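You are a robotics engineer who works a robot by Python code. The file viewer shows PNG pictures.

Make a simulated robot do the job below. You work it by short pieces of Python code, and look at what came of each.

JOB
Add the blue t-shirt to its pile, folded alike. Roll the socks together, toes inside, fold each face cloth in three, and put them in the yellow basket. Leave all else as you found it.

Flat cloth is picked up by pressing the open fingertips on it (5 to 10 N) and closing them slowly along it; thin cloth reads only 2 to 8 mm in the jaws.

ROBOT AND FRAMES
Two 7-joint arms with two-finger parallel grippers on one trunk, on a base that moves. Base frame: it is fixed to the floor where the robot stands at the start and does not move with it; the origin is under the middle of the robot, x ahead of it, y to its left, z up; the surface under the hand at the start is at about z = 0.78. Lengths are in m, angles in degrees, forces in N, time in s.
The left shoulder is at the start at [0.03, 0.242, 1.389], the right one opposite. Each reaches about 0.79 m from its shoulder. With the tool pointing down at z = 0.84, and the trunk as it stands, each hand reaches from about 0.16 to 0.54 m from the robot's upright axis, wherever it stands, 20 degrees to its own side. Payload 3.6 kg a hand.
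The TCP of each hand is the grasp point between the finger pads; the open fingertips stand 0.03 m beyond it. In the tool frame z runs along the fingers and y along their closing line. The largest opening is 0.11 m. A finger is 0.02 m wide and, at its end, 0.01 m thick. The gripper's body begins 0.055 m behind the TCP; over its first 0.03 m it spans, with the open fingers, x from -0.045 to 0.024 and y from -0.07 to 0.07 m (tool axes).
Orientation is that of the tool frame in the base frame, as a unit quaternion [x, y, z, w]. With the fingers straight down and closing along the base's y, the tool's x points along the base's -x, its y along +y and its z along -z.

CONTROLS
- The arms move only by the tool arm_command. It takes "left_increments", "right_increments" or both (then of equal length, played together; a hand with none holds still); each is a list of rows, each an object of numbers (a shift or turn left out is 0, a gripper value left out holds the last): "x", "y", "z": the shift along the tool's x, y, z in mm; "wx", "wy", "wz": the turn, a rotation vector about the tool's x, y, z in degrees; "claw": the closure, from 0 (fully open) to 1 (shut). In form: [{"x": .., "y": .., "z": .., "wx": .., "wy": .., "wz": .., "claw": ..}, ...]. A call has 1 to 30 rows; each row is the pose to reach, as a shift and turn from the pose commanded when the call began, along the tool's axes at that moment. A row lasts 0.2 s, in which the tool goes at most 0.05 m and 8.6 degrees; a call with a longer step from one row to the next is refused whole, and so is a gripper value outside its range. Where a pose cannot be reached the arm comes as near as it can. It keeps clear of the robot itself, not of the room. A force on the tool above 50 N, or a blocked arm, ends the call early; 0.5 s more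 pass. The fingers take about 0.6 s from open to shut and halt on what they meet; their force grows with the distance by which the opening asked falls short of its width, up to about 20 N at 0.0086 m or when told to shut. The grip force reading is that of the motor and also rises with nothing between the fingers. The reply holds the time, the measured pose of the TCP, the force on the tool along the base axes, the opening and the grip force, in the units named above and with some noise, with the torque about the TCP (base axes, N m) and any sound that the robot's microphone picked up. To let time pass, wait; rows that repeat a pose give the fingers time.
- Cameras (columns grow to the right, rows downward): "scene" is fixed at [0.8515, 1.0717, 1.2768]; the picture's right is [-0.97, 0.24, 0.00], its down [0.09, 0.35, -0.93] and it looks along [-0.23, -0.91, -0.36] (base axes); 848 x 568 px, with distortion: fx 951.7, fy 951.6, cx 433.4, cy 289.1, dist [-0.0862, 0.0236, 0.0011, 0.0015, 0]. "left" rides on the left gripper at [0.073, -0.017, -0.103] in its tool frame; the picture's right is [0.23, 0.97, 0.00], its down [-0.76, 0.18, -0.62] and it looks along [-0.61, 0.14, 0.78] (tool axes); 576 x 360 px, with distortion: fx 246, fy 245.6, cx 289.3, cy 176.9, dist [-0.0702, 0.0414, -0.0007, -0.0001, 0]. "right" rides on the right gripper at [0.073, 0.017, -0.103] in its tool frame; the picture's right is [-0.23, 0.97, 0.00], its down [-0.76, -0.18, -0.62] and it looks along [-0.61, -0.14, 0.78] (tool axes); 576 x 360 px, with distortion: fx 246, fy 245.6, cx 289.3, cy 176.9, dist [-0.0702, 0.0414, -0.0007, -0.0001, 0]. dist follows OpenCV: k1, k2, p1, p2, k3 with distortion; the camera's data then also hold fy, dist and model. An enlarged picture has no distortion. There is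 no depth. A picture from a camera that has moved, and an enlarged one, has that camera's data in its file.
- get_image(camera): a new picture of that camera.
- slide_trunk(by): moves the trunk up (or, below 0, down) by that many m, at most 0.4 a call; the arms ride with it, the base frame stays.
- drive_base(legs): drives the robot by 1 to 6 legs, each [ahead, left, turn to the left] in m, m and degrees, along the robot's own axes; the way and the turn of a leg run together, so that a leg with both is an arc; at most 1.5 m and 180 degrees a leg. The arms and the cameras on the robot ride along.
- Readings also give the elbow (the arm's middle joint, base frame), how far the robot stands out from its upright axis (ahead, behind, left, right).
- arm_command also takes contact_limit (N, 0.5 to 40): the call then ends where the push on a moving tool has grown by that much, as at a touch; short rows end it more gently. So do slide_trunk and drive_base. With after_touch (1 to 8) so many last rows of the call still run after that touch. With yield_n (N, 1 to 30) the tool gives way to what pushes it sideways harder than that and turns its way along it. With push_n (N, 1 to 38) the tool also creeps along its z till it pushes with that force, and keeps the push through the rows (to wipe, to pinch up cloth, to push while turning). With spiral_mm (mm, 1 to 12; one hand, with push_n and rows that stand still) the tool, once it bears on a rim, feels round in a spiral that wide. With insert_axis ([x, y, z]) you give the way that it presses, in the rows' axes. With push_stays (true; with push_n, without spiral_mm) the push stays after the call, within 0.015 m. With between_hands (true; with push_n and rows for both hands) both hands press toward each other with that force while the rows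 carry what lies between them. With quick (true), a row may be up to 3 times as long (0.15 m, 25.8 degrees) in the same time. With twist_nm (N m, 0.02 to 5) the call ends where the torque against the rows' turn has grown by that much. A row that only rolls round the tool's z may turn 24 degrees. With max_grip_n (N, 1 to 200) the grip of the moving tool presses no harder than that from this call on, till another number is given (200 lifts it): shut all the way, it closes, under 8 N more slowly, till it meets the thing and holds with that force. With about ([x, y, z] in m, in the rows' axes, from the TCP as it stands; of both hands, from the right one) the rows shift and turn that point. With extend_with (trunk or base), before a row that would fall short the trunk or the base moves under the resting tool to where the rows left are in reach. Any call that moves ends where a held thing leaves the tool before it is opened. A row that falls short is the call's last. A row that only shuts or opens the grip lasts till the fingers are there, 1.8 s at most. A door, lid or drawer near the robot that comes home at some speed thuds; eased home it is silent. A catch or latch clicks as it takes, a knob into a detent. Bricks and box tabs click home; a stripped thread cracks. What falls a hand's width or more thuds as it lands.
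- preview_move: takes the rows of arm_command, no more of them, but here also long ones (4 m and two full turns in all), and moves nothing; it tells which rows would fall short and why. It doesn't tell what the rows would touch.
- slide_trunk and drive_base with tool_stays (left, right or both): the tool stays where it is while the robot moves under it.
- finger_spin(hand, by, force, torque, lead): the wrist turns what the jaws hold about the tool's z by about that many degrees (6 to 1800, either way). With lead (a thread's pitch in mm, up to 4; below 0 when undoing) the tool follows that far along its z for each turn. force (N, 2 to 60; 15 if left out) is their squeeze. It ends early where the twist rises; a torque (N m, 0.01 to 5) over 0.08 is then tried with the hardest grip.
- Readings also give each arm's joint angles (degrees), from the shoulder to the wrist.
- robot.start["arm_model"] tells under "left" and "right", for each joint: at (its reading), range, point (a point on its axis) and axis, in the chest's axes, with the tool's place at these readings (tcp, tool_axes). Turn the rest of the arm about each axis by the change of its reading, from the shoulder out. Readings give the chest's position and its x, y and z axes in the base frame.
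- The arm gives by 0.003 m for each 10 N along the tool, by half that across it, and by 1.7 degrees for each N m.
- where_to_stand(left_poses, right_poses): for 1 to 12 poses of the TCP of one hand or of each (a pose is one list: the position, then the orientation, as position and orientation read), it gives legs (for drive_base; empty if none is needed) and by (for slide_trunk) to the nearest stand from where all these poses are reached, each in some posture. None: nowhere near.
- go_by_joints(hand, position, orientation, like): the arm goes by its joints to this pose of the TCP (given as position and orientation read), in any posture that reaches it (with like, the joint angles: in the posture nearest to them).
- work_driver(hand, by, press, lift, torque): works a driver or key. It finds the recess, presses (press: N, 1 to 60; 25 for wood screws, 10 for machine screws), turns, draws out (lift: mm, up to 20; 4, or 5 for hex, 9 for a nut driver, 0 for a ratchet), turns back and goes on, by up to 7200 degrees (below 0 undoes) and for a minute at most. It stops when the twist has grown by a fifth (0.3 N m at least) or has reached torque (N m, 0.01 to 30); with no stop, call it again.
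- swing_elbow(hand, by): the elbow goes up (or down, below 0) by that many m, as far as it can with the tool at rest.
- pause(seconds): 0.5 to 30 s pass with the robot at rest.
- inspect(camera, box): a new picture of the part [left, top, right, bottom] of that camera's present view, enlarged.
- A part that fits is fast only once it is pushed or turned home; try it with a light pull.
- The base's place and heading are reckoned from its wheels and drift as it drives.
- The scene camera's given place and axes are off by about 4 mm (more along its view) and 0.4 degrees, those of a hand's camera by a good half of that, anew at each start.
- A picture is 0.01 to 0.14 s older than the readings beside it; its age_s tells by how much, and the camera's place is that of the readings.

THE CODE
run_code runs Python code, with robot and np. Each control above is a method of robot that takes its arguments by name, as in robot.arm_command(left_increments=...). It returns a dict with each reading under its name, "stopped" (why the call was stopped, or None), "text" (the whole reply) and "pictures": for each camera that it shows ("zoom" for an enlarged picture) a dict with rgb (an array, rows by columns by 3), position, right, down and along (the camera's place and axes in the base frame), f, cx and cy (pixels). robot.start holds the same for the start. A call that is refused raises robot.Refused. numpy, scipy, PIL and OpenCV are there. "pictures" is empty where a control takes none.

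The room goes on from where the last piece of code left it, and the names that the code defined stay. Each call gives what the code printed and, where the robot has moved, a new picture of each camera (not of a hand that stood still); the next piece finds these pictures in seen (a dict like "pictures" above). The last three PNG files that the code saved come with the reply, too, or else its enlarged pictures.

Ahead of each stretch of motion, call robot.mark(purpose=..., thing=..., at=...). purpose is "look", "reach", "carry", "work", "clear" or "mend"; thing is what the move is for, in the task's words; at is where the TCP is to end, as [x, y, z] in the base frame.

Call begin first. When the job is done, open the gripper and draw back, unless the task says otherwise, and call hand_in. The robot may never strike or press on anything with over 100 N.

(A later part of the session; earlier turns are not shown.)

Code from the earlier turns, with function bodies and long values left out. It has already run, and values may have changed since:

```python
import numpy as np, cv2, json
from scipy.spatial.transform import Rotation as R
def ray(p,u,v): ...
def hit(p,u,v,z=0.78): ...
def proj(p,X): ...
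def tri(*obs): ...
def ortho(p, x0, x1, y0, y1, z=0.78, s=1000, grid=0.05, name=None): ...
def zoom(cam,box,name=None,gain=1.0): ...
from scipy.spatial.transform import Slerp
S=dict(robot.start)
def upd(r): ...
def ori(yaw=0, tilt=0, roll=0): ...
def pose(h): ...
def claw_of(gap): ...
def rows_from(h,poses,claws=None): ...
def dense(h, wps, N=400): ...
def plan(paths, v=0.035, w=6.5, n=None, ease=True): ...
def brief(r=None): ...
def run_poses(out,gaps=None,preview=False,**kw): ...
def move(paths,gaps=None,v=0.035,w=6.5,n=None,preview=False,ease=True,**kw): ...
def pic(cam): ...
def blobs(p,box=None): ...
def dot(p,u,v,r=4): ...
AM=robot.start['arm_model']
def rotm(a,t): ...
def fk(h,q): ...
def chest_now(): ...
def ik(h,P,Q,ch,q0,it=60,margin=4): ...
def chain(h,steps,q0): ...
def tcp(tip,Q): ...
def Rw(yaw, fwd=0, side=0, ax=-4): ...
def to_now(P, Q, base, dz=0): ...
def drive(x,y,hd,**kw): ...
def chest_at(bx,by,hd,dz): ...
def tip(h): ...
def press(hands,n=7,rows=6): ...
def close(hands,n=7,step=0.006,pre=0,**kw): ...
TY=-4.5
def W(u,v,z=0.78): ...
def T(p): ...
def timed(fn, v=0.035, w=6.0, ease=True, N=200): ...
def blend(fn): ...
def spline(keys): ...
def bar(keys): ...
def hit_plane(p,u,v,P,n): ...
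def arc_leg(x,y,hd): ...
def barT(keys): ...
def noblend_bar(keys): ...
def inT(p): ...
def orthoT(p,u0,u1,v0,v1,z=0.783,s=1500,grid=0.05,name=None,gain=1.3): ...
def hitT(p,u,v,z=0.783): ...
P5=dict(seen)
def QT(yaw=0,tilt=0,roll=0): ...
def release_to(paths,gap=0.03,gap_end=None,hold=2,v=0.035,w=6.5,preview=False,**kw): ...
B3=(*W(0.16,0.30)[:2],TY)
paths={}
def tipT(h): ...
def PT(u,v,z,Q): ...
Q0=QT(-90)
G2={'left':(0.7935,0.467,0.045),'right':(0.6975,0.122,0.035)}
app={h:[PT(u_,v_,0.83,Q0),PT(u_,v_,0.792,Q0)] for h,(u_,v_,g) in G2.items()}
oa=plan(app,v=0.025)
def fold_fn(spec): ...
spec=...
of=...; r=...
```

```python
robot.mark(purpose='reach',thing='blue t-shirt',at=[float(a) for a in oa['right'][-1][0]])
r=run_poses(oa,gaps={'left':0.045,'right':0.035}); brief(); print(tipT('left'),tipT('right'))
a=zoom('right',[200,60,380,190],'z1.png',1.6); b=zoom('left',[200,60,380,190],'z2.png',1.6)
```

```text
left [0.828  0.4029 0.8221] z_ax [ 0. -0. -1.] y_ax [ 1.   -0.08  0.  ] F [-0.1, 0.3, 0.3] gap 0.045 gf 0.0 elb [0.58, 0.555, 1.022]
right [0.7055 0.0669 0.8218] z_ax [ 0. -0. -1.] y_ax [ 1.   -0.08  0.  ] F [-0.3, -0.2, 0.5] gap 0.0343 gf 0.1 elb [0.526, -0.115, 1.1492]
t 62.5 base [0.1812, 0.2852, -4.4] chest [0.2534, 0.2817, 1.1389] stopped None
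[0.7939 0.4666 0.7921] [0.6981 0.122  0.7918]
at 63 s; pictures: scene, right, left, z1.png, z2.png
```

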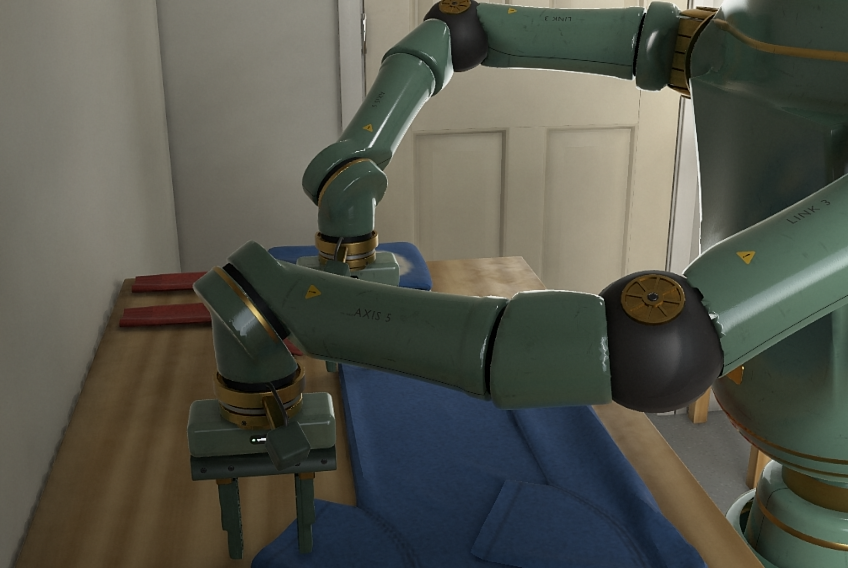

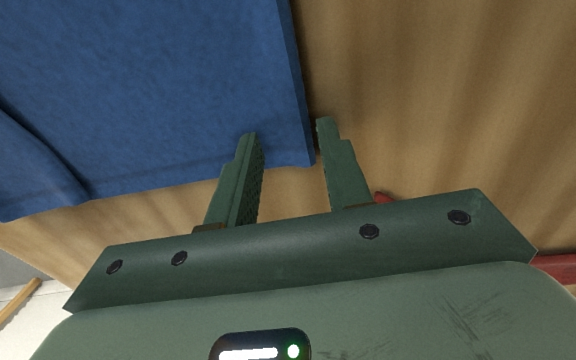

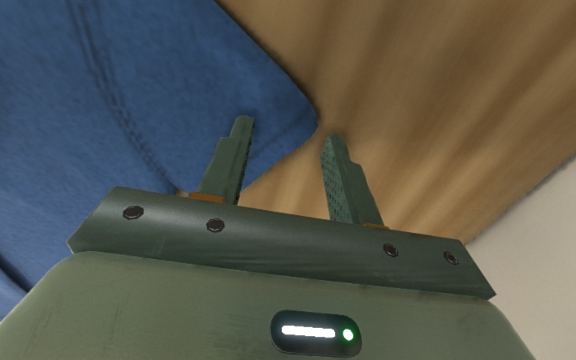

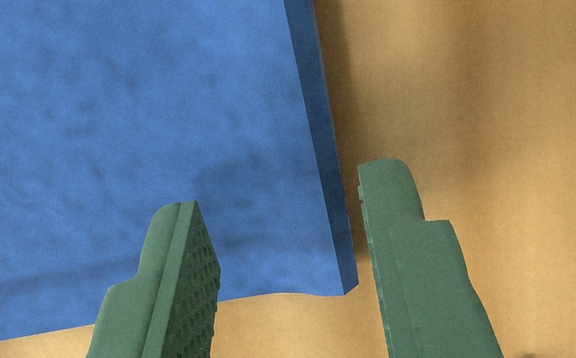

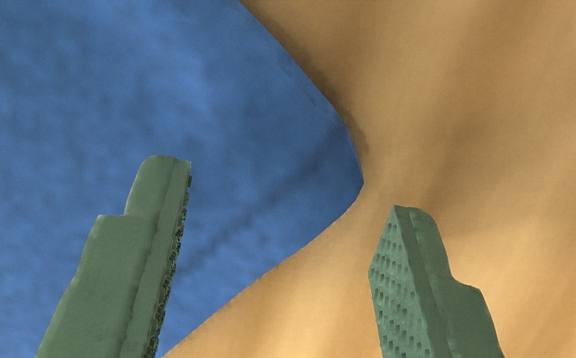

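```python
def close_shift(sh,n=7,final=0.006,k=None,**kw):
    # sh[h]: -1 keeps the finger at tool -y still, +1 the one at +y, 0 closes to the middle
    g={h:S[h+'_finger_gap'] for h in sh}; k=k or int(np.ceil((min(g.values())-final)/0.0042)); a={}
    for h in sh:
        rows=[]
        for i in range(k):
            gi=g[h]+(final-g[h])*(i+1)/k
            rows.append({'y':round(sh[h]*(g[h]-gi)/2*1000,2),'claw':round(claw_of(gi),4) if i<k-1 else 1.0})
        rows+=[dict(rows[-1])]*2
        a[h+'_increments']=rows
    return upd(robot.arm_command(**a,push_n=n,**kw))
r=press(['left','right'],n=6); brief()
r=close_shift({'left':-1,'right':-1},n=6); brief(); print(tipT('left'),tipT('right'))
a=zoom('right',[200,60,380,190],'z1.png',1.6); b=zoom('left',[200,60,380,190],'z2.png',1.6)
```

```text
left [0.8275 0.4033 0.811 ] z_ax [ 0.01 -0.   -1.  ] y_ax [ 1.   -0.08  0.01] F [1.0, 0.1, 3.6] gap 0.0449 gf 0.1 elb [0.579, 0.5531, 1.0169]
right [0.7052 0.0669 0.8112] z_ax [ 0. -0. -1.] y_ax [ 1.   -0.08  0.  ] F [0.2, -0.4, 5.5] gap 0.0343 gf 0.0 elb [0.5269, -0.113, 1.1418]
t 63.9 base [0.1812, 0.2852, -4.4] chest [0.2527, 0.2818, 1.1391] stopped None
left [0.8093 0.4046 0.8107] z_ax [-0. -0. -1.] y_ax [ 1.   -0.08  0.  ] F [1.6, -0.2, 5.8] gap 0.0037 gf 5.3 elb [0.5729, 0.572, 1.0091]
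right [0.6918 0.068  0.8109] z_ax [ 0.  0. -1.] y_ax [ 1.   -0.08  0.  ] F [1.0, 0.3, 5.8] gap 0.0032 gf 20.2 elb [0.5231, -0.12, 1.144]
t 65.9 base [0.1813, 0.2852, -4.4] chest [0.2528, 0.2819, 1.1389] stopped None
[0.7751 0.4668 0.7807] [0.6844 0.1222 0.7809]
at 66 s; pictures: scene, right, left, z1.png, z2.png
```

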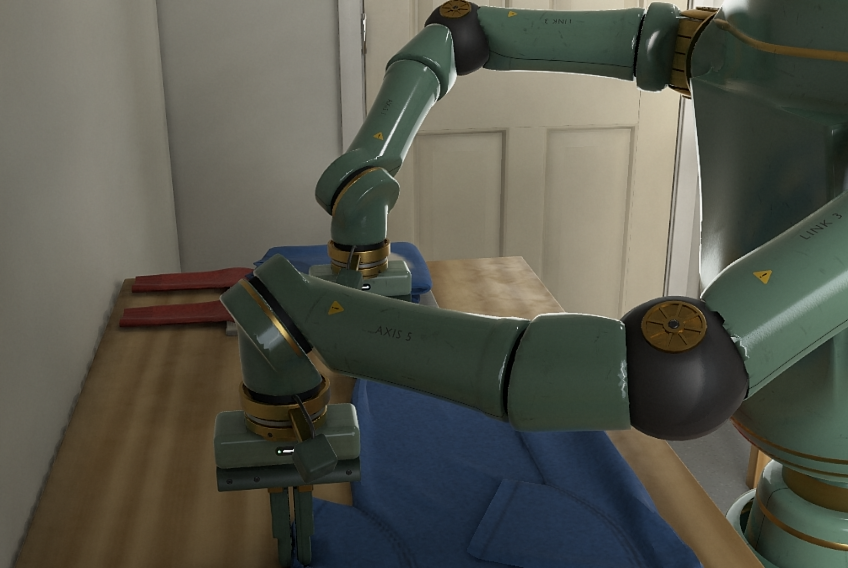

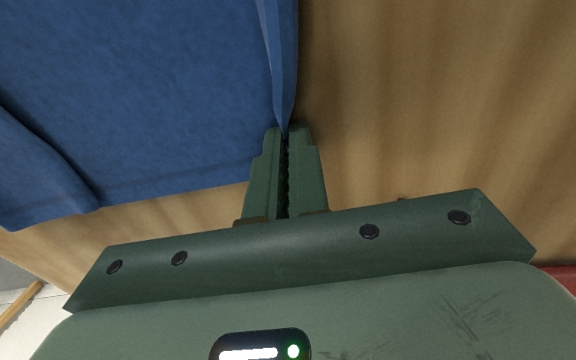

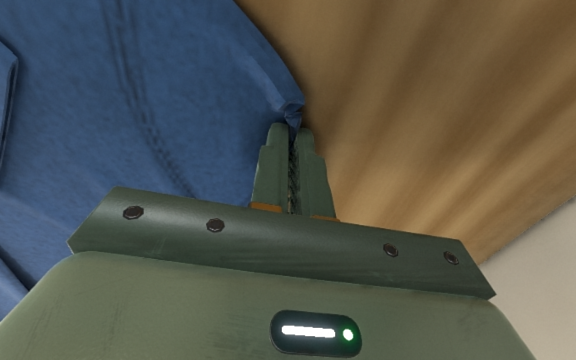

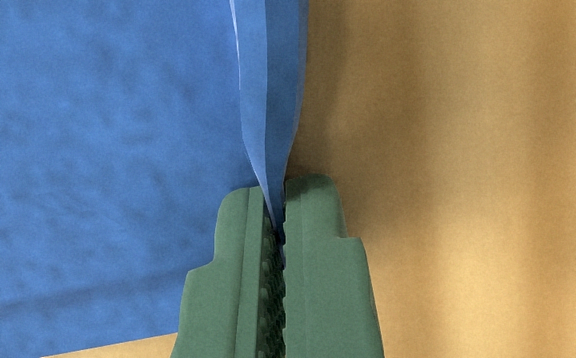

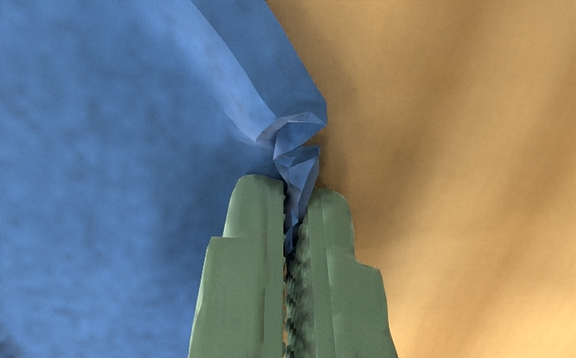

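```python
P7=dict(seen)
orthoT(P7['right'],0.40,0.76,0.05,0.25,name='o1.png',grid=0.025,s=2200)
orthoT(P7['scene'],0.37,0.9,0.2,0.6,name='o2.png')
```

```text
at 66 s; pictures: o1.png, o2.png
```

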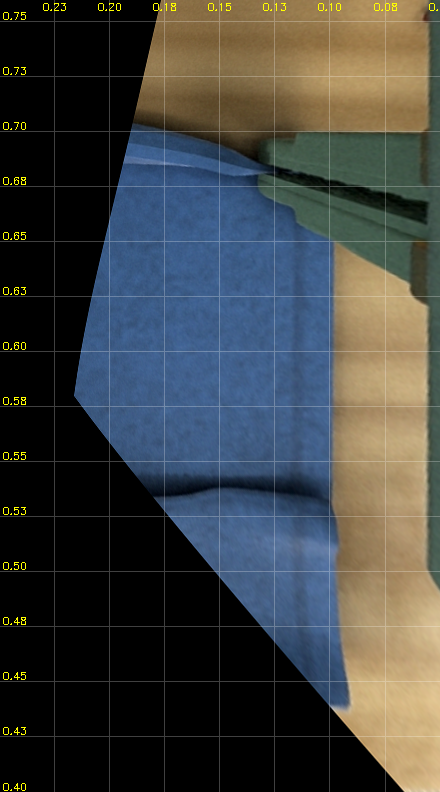

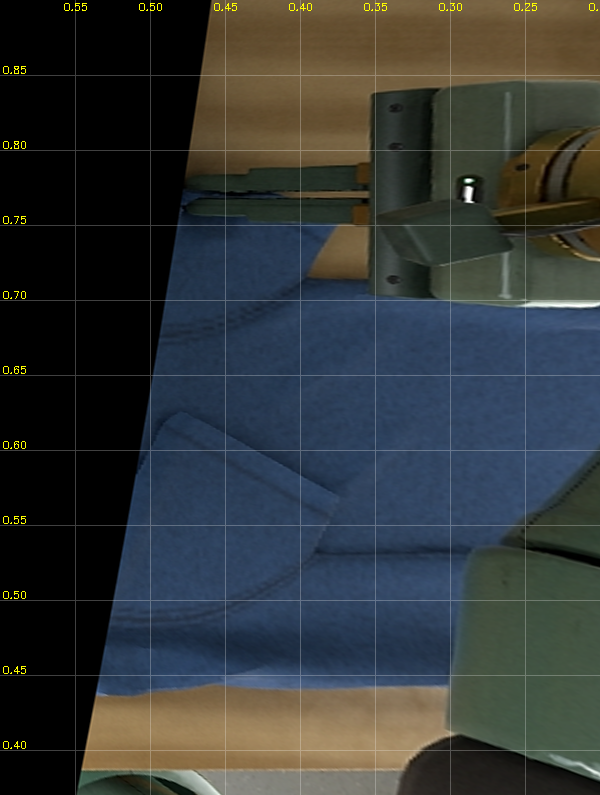

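```python
spec={'left':(tipT('left'),[0.514,0.467,0.803],0.098,Q0,QT(-90,0,14)),'right':(tipT('right'),[0.591,0.122,0.798],0.036,Q0,QT(-90,0,25))}
of=timed(blend(fold_fn(spec)),v=0.022)
r=run_poses(of,preview=True)
if 'every row' in r['text']:
    robot.mark(purpose='work',thing='blue t-shirt',at=[float(a) for a in of['left'][-1][0]])
    r=run_poses(of); brief(); print(tipT('left'),tipT('right'))
    P8={k:pic(k) for k in('left','right','scene')}
    orthoT(P8['scene'],0.37,0.8,0.0,0.66,name='o1.png')
    orthoT(P8['left'],0.40,0.75,0.3,0.62,name='o2.png',grid=0.025,s=1800)
    orthoT(P8['right'],0.40,0.75,0.0,0.3,name='o3.png',grid=0.025,s=1800)
```

```text
19 rows; every row is in reach
left [0.5408 0.4254 0.8283] z_ax [ 0.24 -0.01 -0.97] y_ax [ 0.97 -0.08  0.24] F [-0.4, 0.2, 0.5] gap 0.0037 gf 4.5 elb [0.4901, 0.7169, 0.9951]
right [0.5854 0.0762 0.8227] z_ax [ 0.42 -0.04 -0.91] y_ax [ 0.9  -0.07  0.42] F [0.4, 0.3, 0.1] gap 0.0032 gf 20.1 elb [0.4949, -0.1589, 1.1539]
t 70.3 base [0.1812, 0.2852, -4.4] chest [0.2526, 0.2818, 1.1397] stopped None
[0.5129 0.4666 0.7992] [0.5903 0.1218 0.7955]
at 70 s; pictures: scene, right, left, o1.png, o2.png, o3.png
```

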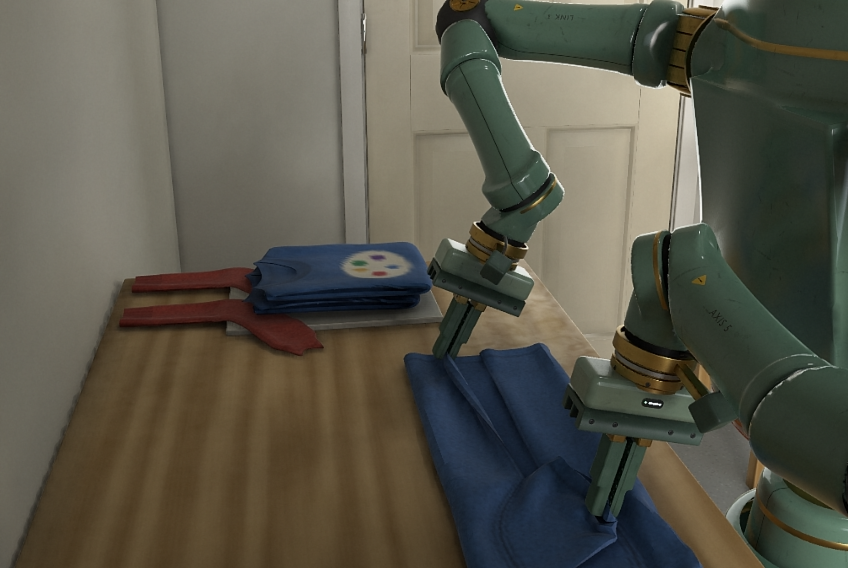

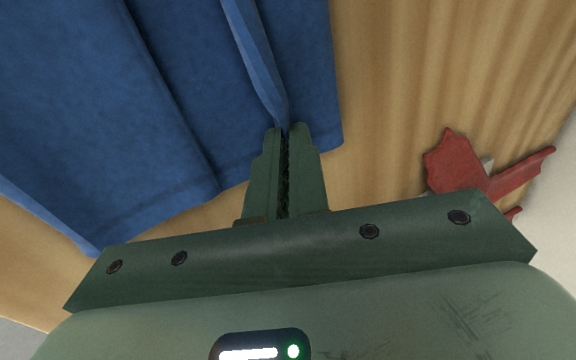

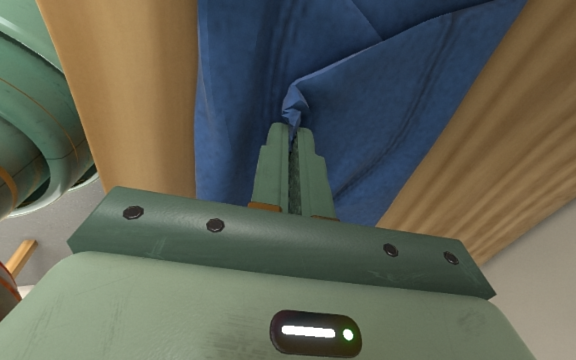

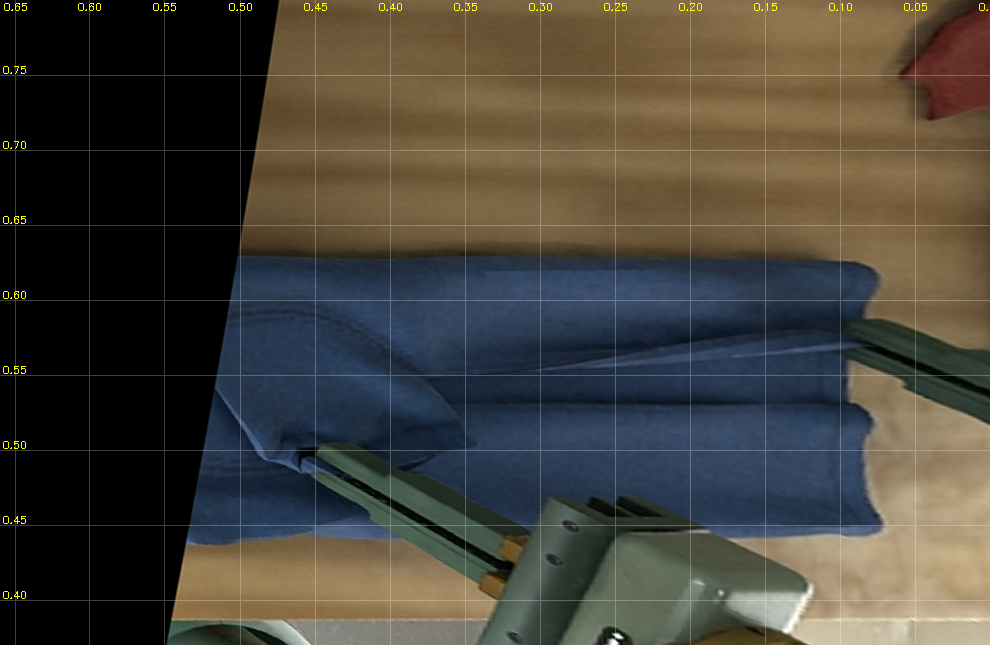

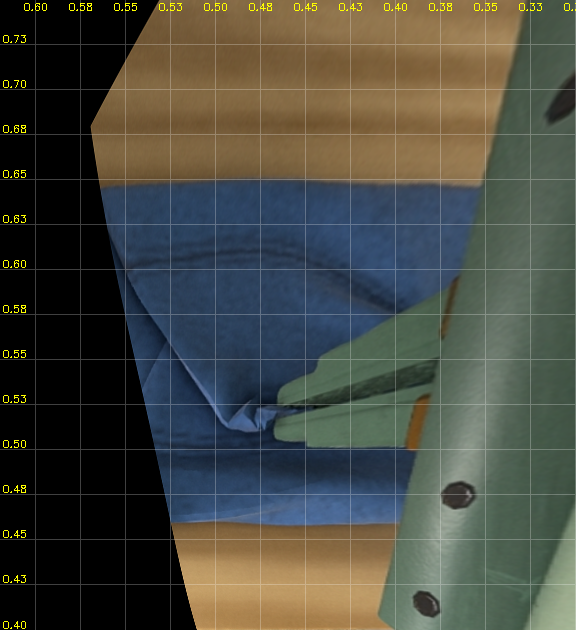

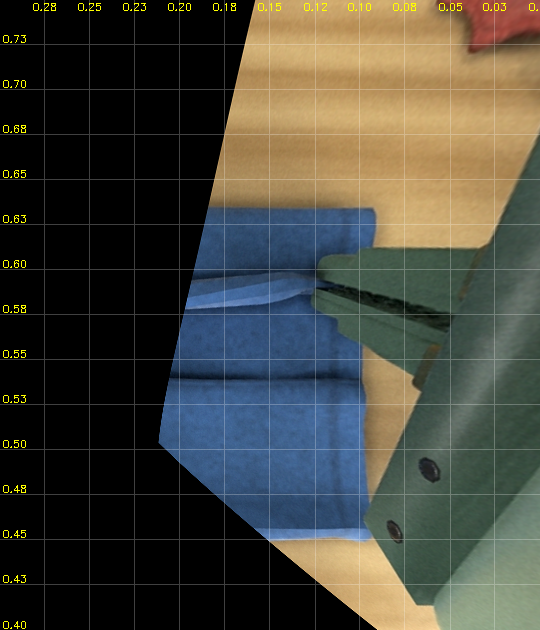

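```python
sc=P5['scene']; print('side table feet',hit(sc,698,421,0),hit(sc,759,490,0))
def chT(u,v,hd=0,dz=-0.25):
    b=W(u,v); return chest_at(b[0],b[1],TY+hd,dz)
def QL(yaw,fwd=0,side=0): return Rw(TY+yaw,fwd,side,TY)
def seeds(h,P,Q,ch,n=40,sign=None):
    rng=np.random.default_rng(0); rg=np.array(AM[h]['range']); res=[]
    for i in range(n):
        q0=rg[:,0]+rng.random(7)*(rg[:,1]-rg[:,0]); q,e,a,pts=ik(h,P,Q,ch,q0,it=80,margin=8)
        if e<0.002 and a<0.5 and (sign is None or np.sign(q[5])==sign): res.append((q,pts))
    return res
stR=[('hem',*PT(0.478,0.115,0.782,QL(0,9)),chT(0.08,0.235)),('up',*PT(0.478,0.24,0.93,QL(0,9,-8)),chT(0.08,0.235)),
 ('down',*PT(0.478,0.553,0.812,QL(0,9,-22)),chT(0.08,0.455)),('fold',*PT(0.478,0.36,0.782,QL(0,9)),chT(0.08,0.455)),
 ('hang',*PT(0.50,0.40,1.08,QL(0,9)),chT(0.08,0.455)),('turn',*PT(0.56,0.39,1.08,QL(45,20,6)),chT(0.08,0.455)),('top',*PT(0.80,-0.2,1.05,QL(90,40,9)),chT(0.12,-0.136)),('end',*PT(0.60,-0.2,0.85,QL(90,35,9)),chT(0.12,-0.136))]
stL=[('hem',*PT(0.603,0.115,0.782,QL(-180,-7)),chT(0.08,0.235)),('up',*PT(0.603,0.24,0.93,QL(-180,-7,-8)),chT(0.08,0.235)),
 ('down',*PT(0.603,0.553,0.812,QL(-180,-7,-22)),chT(0.08,0.455)),('fold',*PT(0.603,0.36,0.782,QL(-180,-7)),chT(0.08,0.455)),
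 ('hang',*PT(0.625,0.40,1.08,QL(-180,-7)),chT(0.08,0.455)),('turn',*PT(0.65,0.48,1.08,QL(-135,10,-6)),chT(0.08,0.455)),('top',*PT(0.80,-0.075,1.05,QL(-90,40,-7)),chT(0.12,-0.136)),('end',*PT(0.60,-0.075,0.85,QL(-90,35,-7)),chT(0.12,-0.136))]
chain('right',stR,S['right_joint angles']); print()
chain('right',stR,[45,0,-60,90,90,-130,85]); print()
chain('left',stL,S['left_joint angles'])
```

```text
side table feet [-0.4235 -0.9952  0.    ] [-0.3976 -0.6427  0.    ]
right hem err 0.000 0.0 [ 122.   14. -143.  125. -126.   50.  -79.] elb [ 0.46 -0.1   1.22] wr [0.45 0.08 1.  ]
right up err 0.000 0.0 [ 139.   -3. -122.  110.  -87.   70. -102.] elb [0.42 0.   1.31] wr [0.46 0.23 1.15]
right down err 0.003 1.0 [  85.  -19.  -98.   74. -160.  133. -133.] elb [0.47 0.31 1.05] wr [0.49 0.59 1.01]
right fold err 0.000 0.0 [  77.   32.  -92.  122. -159.  107. -123.] elb [0.43 0.04 1.02] wr [0.47 0.32 1.  ]
right hang err 0.000 0.0 [ 114.   22.  -73.  112. -129.  134. -138.] elb [0.47 0.09 1.21] wr [0.5  0.36 1.3 ]
right turn err 0.000 0.1 [ 149.   25. -116.  113.  -90.   74. -168.] elb [0.38 0.08 1.35] wr [0.51 0.33 1.29]
right top err 0.016 11.1 [ 144.   10. -143.   97. -123.   31. -168.] elb [ 0.42 -0.45  1.33] wr [ 0.61 -0.29  1.18]
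right end err 0.000 0.0 [ 129.    8. -143.  127. -159.   57. -143.] elb [ 0.46 -0.44  1.26] wr [ 0.46 -0.27  1.03]

right hem err 0.000 0.0 [  45.   30.  -58.  125.   93. -139.  123.] elb [ 0.33 -0.17  0.91] wr [0.45 0.08 1.  ]
right up err 0.000 0.0 [  90.    6.  -79.  110.  136. -148.  161.] elb [ 0.47 -0.05  1.08] wr [0.46 0.23 1.15]
right down err 0.002 0.6 [  77.  -19.  -90.   73.  118. -148.  152.] elb [0.45 0.31 1.02] wr [0.49 0.59 1.01]
right fold err 0.000 0.0 [  53.   28.  -67.  122.   92. -133.  126.] elb [0.37 0.06 0.93] wr [0.47 0.32 1.  ]
right hang err 0.000 0.0 [ 110.   20.  -69.  111.  154. -142.  148.] elb [0.47 0.09 1.19] wr [0.5  0.36 1.3 ]
right turn err 0.000 0.0 [  95.   20.  -53.  112.  146. -160.  106.] elb [0.48 0.09 1.12] wr [0.51 0.33 1.29]
right top err 0.000 0.0 [  75.    2.  -30.   85.   65. -124.  -14.] elb [ 0.47 -0.41  1.02] wr [ 0.64 -0.29  1.22]
right end err 0.000 0.0 [  34.   14.  -43.  127.   54. -127.    2.] elb [ 0.31 -0.46  0.86] wr [ 0.46 -0.27  1.03]

left hem err 0.008 2.1 [ 85. -19. -90.  37. 112. -99. -94.] elb [0.47 0.31 1.06] wr [0.63 0.08 1.  ]
left up err 0.000 0.0 [  98.   13.  -83.   77.  131. -111.  -79.] elb [0.52 0.48 1.12] wr [0.65 0.22 1.15]
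left down err 0.000 0.0 [  75.   32.  -73.   86.  116.  -93. -103.] elb [0.49 0.8  1.02] wr [0.68 0.58 1.01]
left fold err 0.000 0.0 [  83.  -17.  -86.   37.  111. -104.  -93.] elb [0.49 0.54 1.05] wr [0.66 0.31 1.  ]
left hang err 0.000 0.0 [ 116.  -14.  -79.   35.  155. -143.  -72.] elb [0.5  0.56 1.22] wr [0.68 0.35 1.3 ]
left turn err 0.000 0.0 [ 117.   14.  -85.   76.  134. -114.  -35.] elb [0.52 0.7  1.23] wr [0.65 0.45 1.3 ]
left top err 0.000 0.1 [110.  22. -88.  84.  89. -85.  -1.] elb [0.52 0.15 1.18] wr [ 0.65 -0.1   1.22]
left end err 0.000 0.0 [  94.   29. -105.  126.   66.  -95.   42.] elb [0.51 0.19 1.09] wr [ 0.47 -0.09  1.03]
at 70 s; pictures: none, as the robot has not moved
```

```python
paths={'left':[PT(0.502,0.467,0.822,QT(-90,0,8)),PT(0.51,0.467,0.87,QT(-100,0,0)),PT(0.60,0.46,0.93,QL(-180,-7))],
       'right':[PT(0.572,0.122,0.815,QT(-90,0,18)),PT(0.565,0.122,0.86,QT(-90,0,10)),PT(0.58,0.12,0.97,QT(-70,0,5))]}
r=release_to(paths,preview=True,w=7.5)
if 'every row' in r['text']:
    robot.mark(purpose='clear',thing='blue t-shirt',at=[float(a) for a in paths['left'][-1][0]])
    r=release_to(paths,gap=0.026,gap_end=0.045,w=7.5); brief()
    P9={k:pic(k) for k in('left','right','scene')}
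    orthoT(P9['scene'],0.37,0.8,0.0,0.66,name='o1.png')
    orthoT(P9['left'],0.40,0.75,0.05,0.7,name='o2.png',grid=0.025,s=1600,z=0.79)
```

```text
18 rows; every row is in reach
left [0.6375 0.4113 0.9603] z_ax [-0.12  0.01 -0.99] y_ax [-0.07 -1.    0.  ] F [-0.2, 0.2, 0.1] gap 0.0449 gf 0.1 elb [0.5589, 0.672, 1.0771]
right [0.5847 0.0738 0.9993] z_ax [ 0.09  0.02 -1.  ] y_ax [0.96 0.26 0.09] F [0.2, -0.2, 0.0] gap 0.0453 gf 0.0 elb [0.4391, -0.1799, 1.2611]
t 74.7 base [0.1812, 0.2852, -4.4] chest [0.2532, 0.2819, 1.1386] stopped None
at 75 s; pictures: scene, right, left, o1.png, o2.png
```

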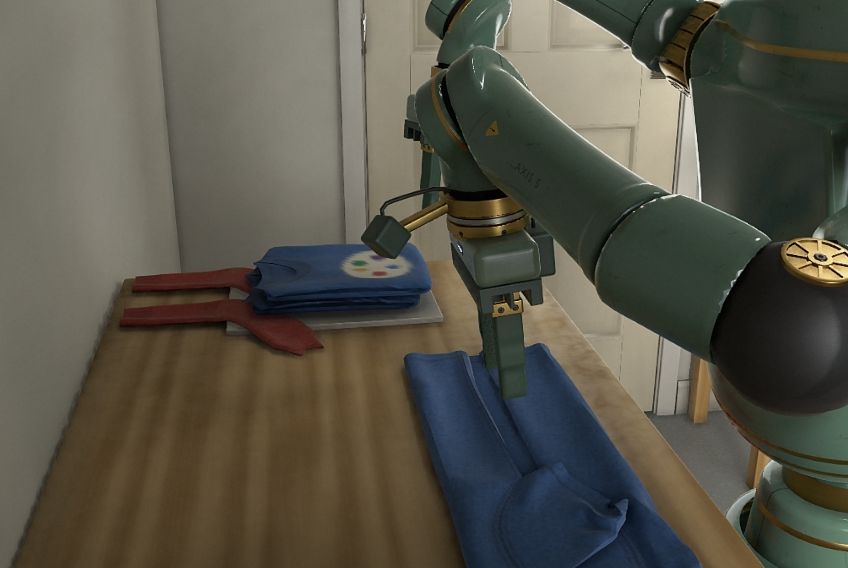

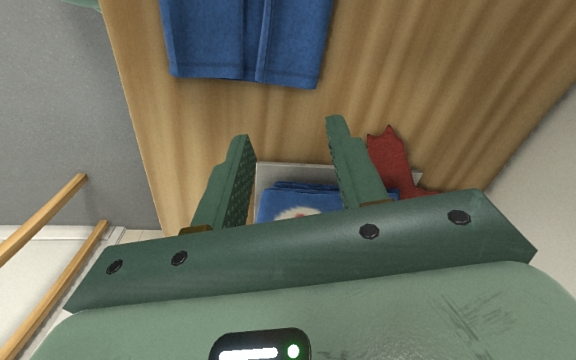

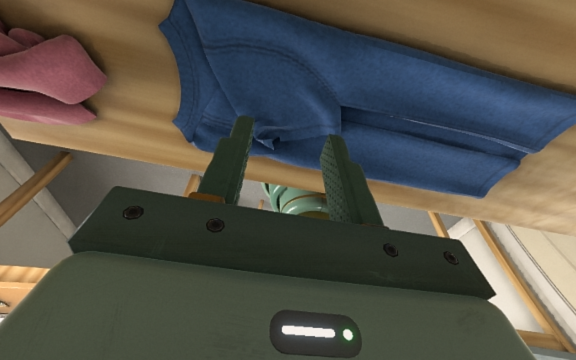

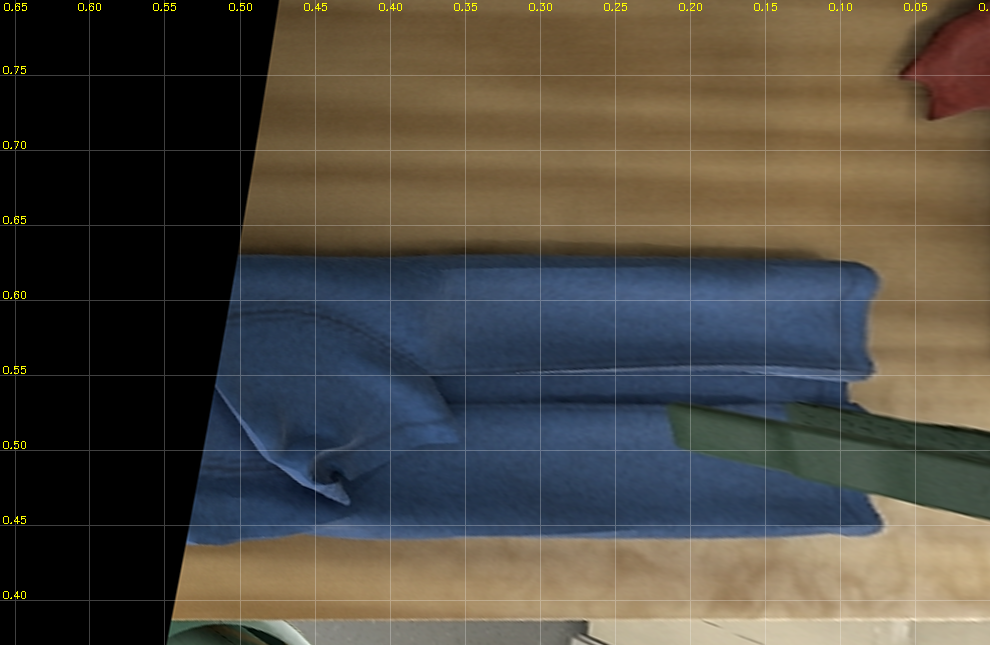

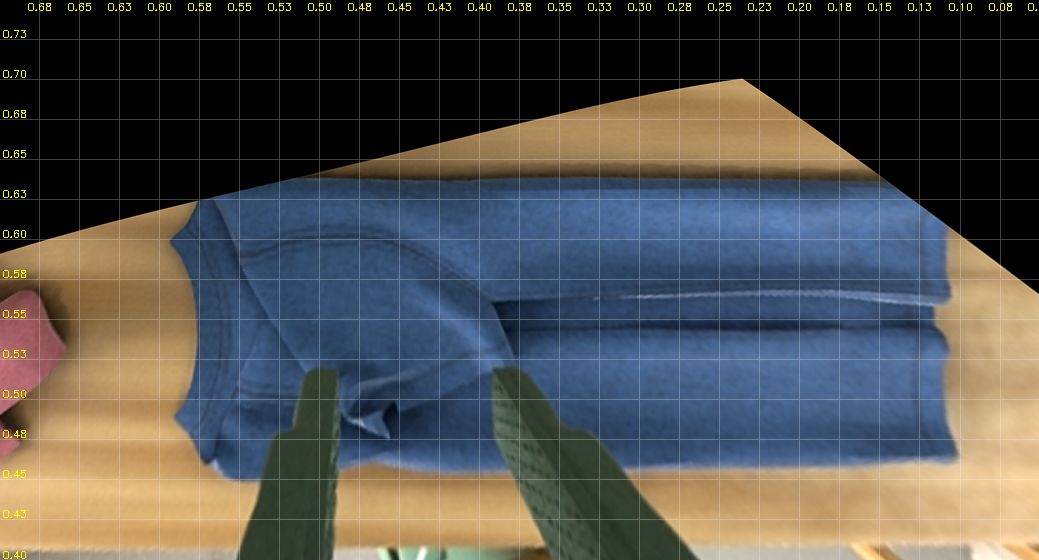

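```python
S1=(*W(0.11,0.19)[:2],TY)
pR=PT(0.478,0.105,0.90,QL(0,9))
robot.mark(purpose='reach',thing='blue t-shirt',at=[float(a) for a in pR[0]])
r=upd(robot.drive_base(legs=[arc_leg(*S1)])); brief()
q,e,a,pts=ik('right',*pR,chest_now(),[70,20,-70,120,110,-139,130],it=200,margin=10); print(q,e,a,pts[3])
r=upd(robot.go_by_joints(hand='right',position=[float(a) for a in pR[0]],orientation=[float(a) for a in pR[1].as_quat()],like=[float(a) for a in q])); brief(); print(r['text'])
```

```text
left [0.5812 0.3057 0.9598] z_ax [-0.12  0.01 -0.99] y_ax [-0.07 -1.    0.  ] F [0.0, 0.7, 0.2] gap 0.0449 gf 0.0 elb [0.503, 0.565, 1.0771]
right [ 0.5284 -0.0321  0.9997] z_ax [ 0.09  0.02 -1.  ] y_ax [0.96 0.26 0.09] F [-0.1, -0.1, -0.1] gap 0.0453 gf 0.0 elb [0.3818, -0.2871, 1.261]
t 76.2 base [0.1269, 0.182, -4.4] chest [0.1974, 0.1764, 1.1384] stopped None
[  81.3828   28.2045  -75.1116  134.      123.6066 -137.139   151.6725] 0.0008907829393361444 0.2380886651762154 [ 0.4615 -0.2094  1.0444]
left [0.581  0.3046 0.9606] z_ax [-0.12  0.01 -0.99] y_ax [-0.07 -1.    0.  ] F [-0.1, 0.2, 0.1] gap 0.0449 gf 0.1 elb [0.503, 0.565, 1.0771]
right [0.4801 0.0677 0.9299] z_ax [ 0.16 -0.01 -0.99] y_ax [0.08 1.   0.  ] F [-0.2, -0.1, 0.2] gap 0.0453 gf 0.0 elb [0.4621, -0.2121, 1.0531]
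t 81.0 base [0.127, 0.1822, -4.4] chest [0.1964, 0.1755, 1.1384] stopped None
time_s: 81.0
left_position: [0.581, 0.3046, 0.9606]
left_orientation: [0.998, -0.037, -0.06, -0.002]
left_force: [-0.1, 0.2, 0.1]
left_ft_torque: [-0.03, -0.02, 0.0]
left_finger_gap: 0.0449
left_gripper_force: 0.1
left_joint angles: [86.2, 37.9, -68.8, 111.7, 141.7, -137.0, -55.5]
left_elbow: [0.503, 0.565, 1.0771]
right_position: [0.4801, 0.0677, 0.9299]
right_orientation: [0.038, 0.996, -0.002, 0.078]
right_force: [-0.2, -0.1, 0.2]
right_ft_torque: [0.0, -0.02, 0.01]
right_finger_gap: 0.0453
right_gripper_force: 0.0
right_joint angles: [83.3, 28.6, -76.9, 134.2, 122.2, -134.0, 150.2]
right_elbow: [0.4621, -0.2121, 1.0531]
trunk travel left (down, up): [-0.252, 0.511]
robot x, y, heading: [0.127, 0.1822, -4.4]
stands out: [0.56, 0.31, 0.48, 0.43]
chest position: [0.1964, 0.1755, 1.1384]
chest axes: [[0.978, -0.0751, -0.1946], [0.0766, 0.9971, 0.0], [0.194, -0.0149, 0.9809]]
at 81 s; pictures: scene, right, left
```

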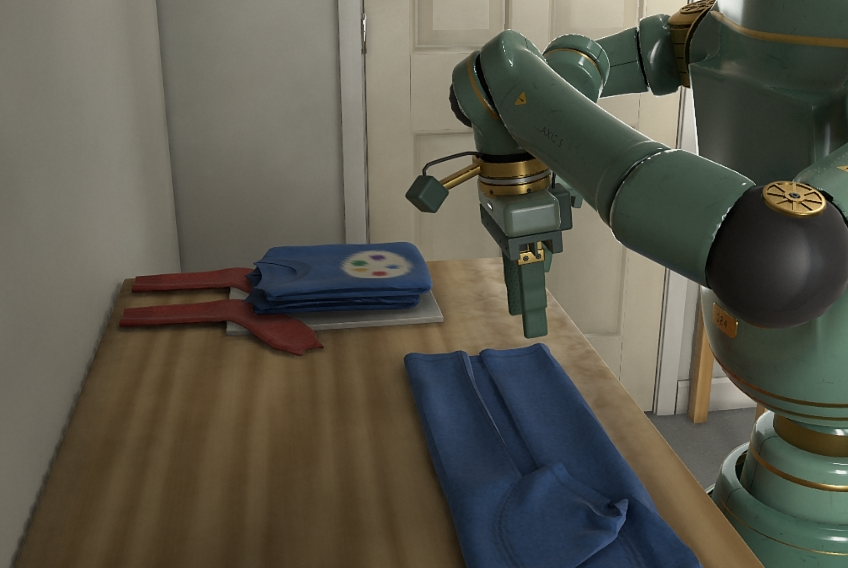

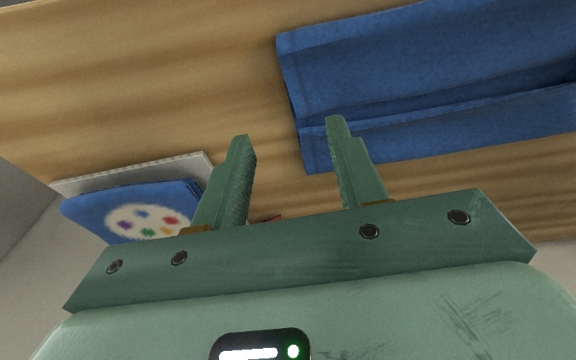

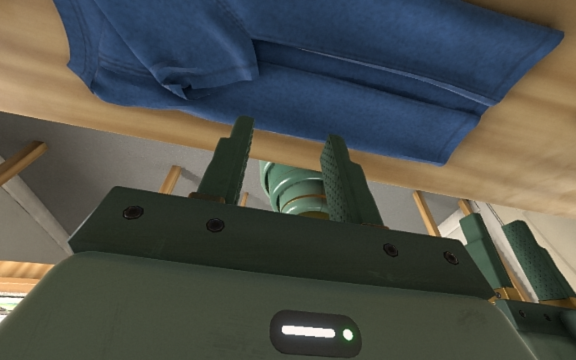

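```python
P10=dict(seen)
orthoT(P10['right'],0.40,0.70,0.0,0.3,name='o1.png',grid=0.025,s=2000,z=0.787)
orthoT(P10['left'],0.40,0.70,0.05,0.65,name='o2.png',grid=0.025,s=1800,z=0.79)
uR,uL=0.478,0.604
def pair(v,z,side=0,du=0,tR=9,tL=-7,dv=0): return {'right':PT(uR+du,v,z,QL(0,tR,side)),'left':PT(uL+du,v+dv,z,QL(-180,tL,side))}
def seq(*ps): return {h:[p[h] for p in ps] for h in ps[0]}
oa=plan({'left':[PT(uL+0.01,0.14,0.87,QL(-180,-7)),pair(0.113,0.795,2.5)['left']],'right':[pair(0.112,0.86,2)['right'],pair(0.113,0.795,2.5)['right']]})
ex=seq(pair(0.13,0.782),pair(0.14,0.84),pair(0.19,0.91,-5),pair(0.24,0.93,-8),pair(0.26,0.87,-15),pair(0.265,0.812,-20))
r=run_poses({h:oa[h]+ex[h] for h in oa},preview=True)
```

```text
17 rows; every row is in reach
at 81 s; pictures: scene, o1.png, o2.png
```

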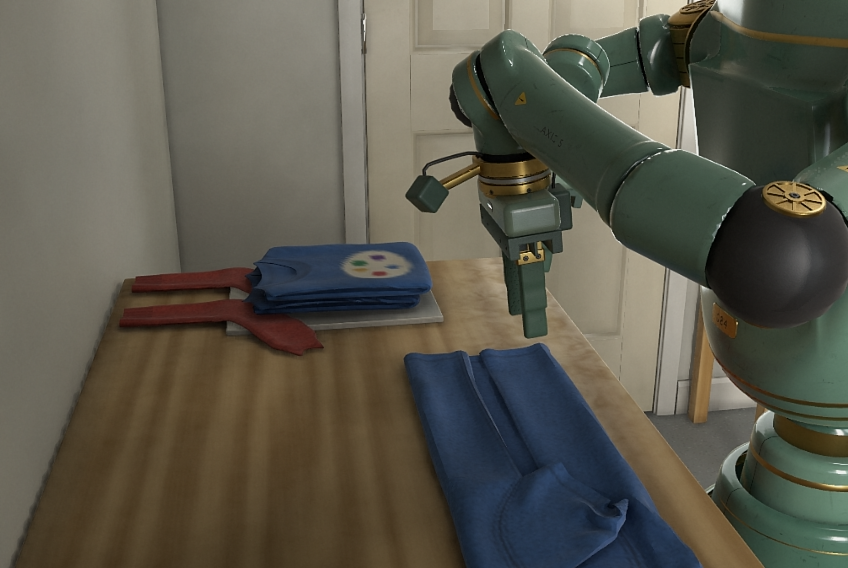

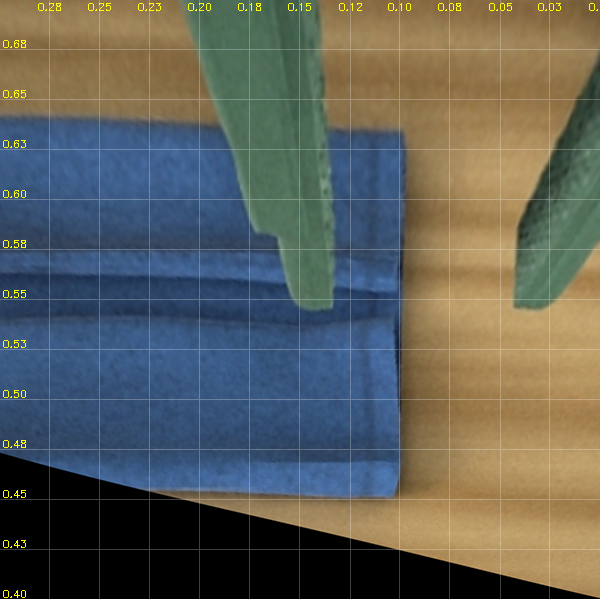

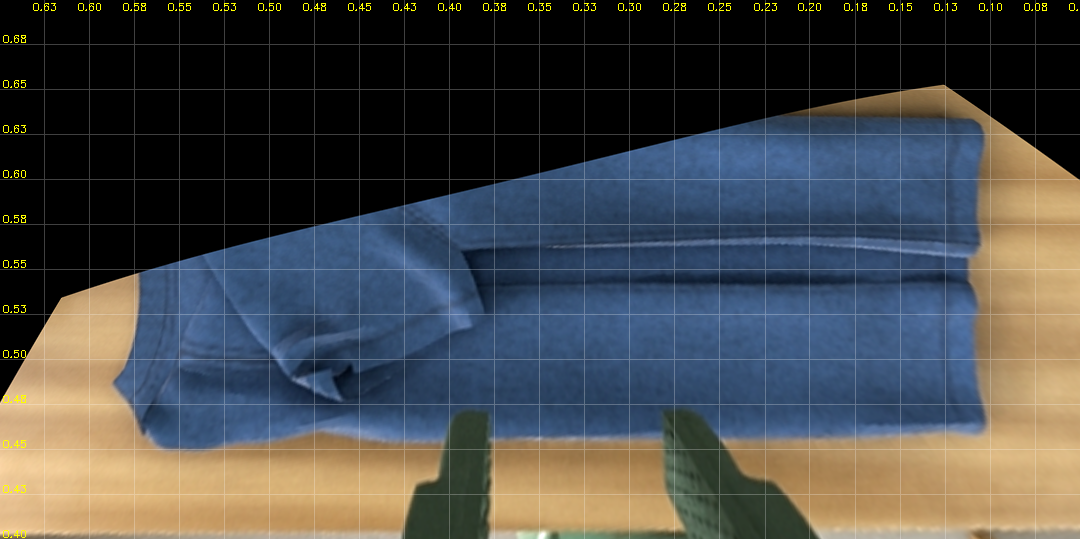

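```python
uR=0.481
oa=plan({'left':[PT(uL+0.01,0.14,0.87,QL(-180,-7)),pair(0.116,0.80,2.5)['left']],'right':[pair(0.114,0.86,2)['right'],pair(0.116,0.80,2.5)['right']]})
robot.mark(purpose='reach',thing='blue t-shirt',at=[float(a) for a in oa['left'][-1][0]])
r=run_poses(oa,gaps={'left':0.045,'right':0.045}); brief(); print(tipT('left'),tipT('right'))
a=zoom('right',[200,40,400,190],'z1.png',1.6); b=zoom('left',[180,40,380,190],'z2.png',1.6)
```

```text
left [0.6152 0.0664 0.8293] z_ax [-0.12  0.05 -0.99] y_ax [-0.08 -1.   -0.04] F [-0.2, 0.2, 0.3] gap 0.0449 gf 0.1 elb [0.5011, 0.312, 1.008]
right [0.4836 0.0767 0.8293] z_ax [ 0.16  0.02 -0.99] y_ax [0.07 1.   0.04] F [-0.4, 0.0, 0.3] gap 0.0453 gf 0.0 elb [0.4088, -0.2059, 0.951]
t 83.6 base [0.127, 0.1822, -4.4] chest [0.1965, 0.1753, 1.1386] stopped None
[0.6044 0.1158 0.7996] [0.4807 0.1155 0.7997]
at 84 s; pictures: scene, right, left, z1.png, z2.png
```

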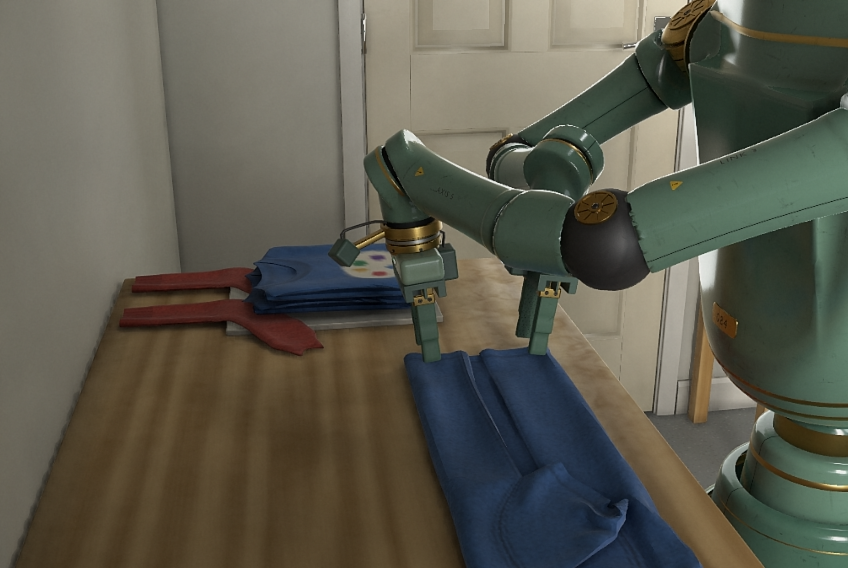

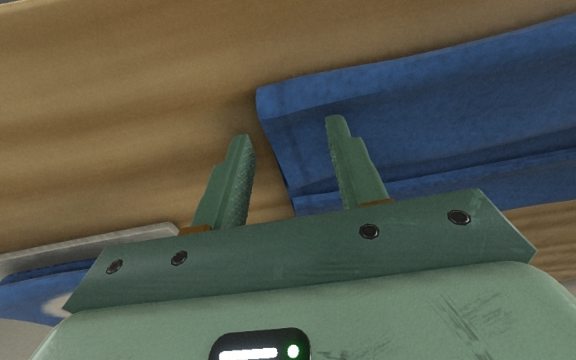

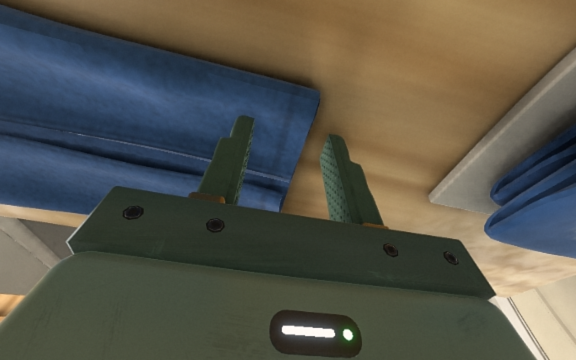

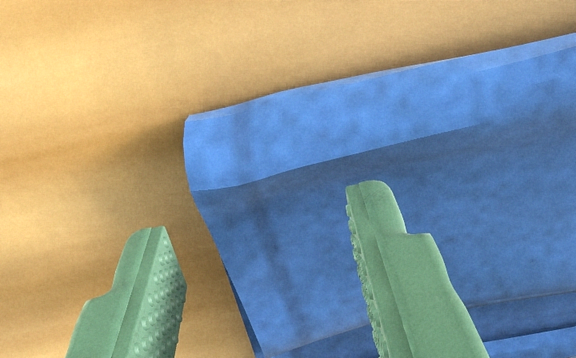

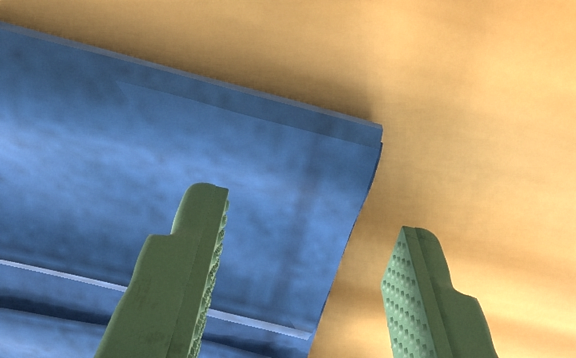

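```python
r=press(['left','right'],n=6,rows=9); brief()
r=close_shift({'left':-1,'right':1},n=6,final=0.008); brief(); print(tipT('left'),tipT('right'))
a=zoom('right',[200,40,400,190],'z1.png',1.6); b=zoom('left',[180,40,380,190],'z2.png',1.6)
```

```text
left [0.6127 0.0675 0.812 ] z_ax [-0.11  0.05 -0.99] y_ax [-0.08 -1.   -0.05] F [0.4, 0.1, 4.7] gap 0.0449 gf 0.1 elb [0.4969, 0.312, 0.999]
right [0.4859 0.077  0.8133] z_ax [ 0.16  0.03 -0.99] y_ax [0.08 1.   0.04] F [-0.4, -0.3, 1.1] gap 0.0453 gf 0.1 elb [0.3989, -0.2049, 0.9399]
t 85.8 base [0.127, 0.1822, -4.4] chest [0.196, 0.1754, 1.1393] stopped None
left [0.6136 0.0853 0.8126] z_ax [-0.12  0.05 -0.99] y_ax [-0.08 -1.   -0.05] F [-1.5, -0.2, 8.0] gap 0.004 gf 20.2 elb [0.501, 0.3309, 0.9951]
right [0.4882 0.0946 0.8126] z_ax [ 0.16  0.03 -0.99] y_ax [0.07 1.   0.04] F [0.6, -1.7, 5.6] gap 0.0066 gf 6.3 elb [0.407, -0.1901, 0.938]
t 88.3 base [0.127, 0.1822, -4.4] chest [0.1955, 0.1754, 1.1393] stopped None
[0.6014 0.1345 0.7829] [0.484  0.1339 0.783 ]
at 88 s; pictures: scene, right, left, z1.png, z2.png
```

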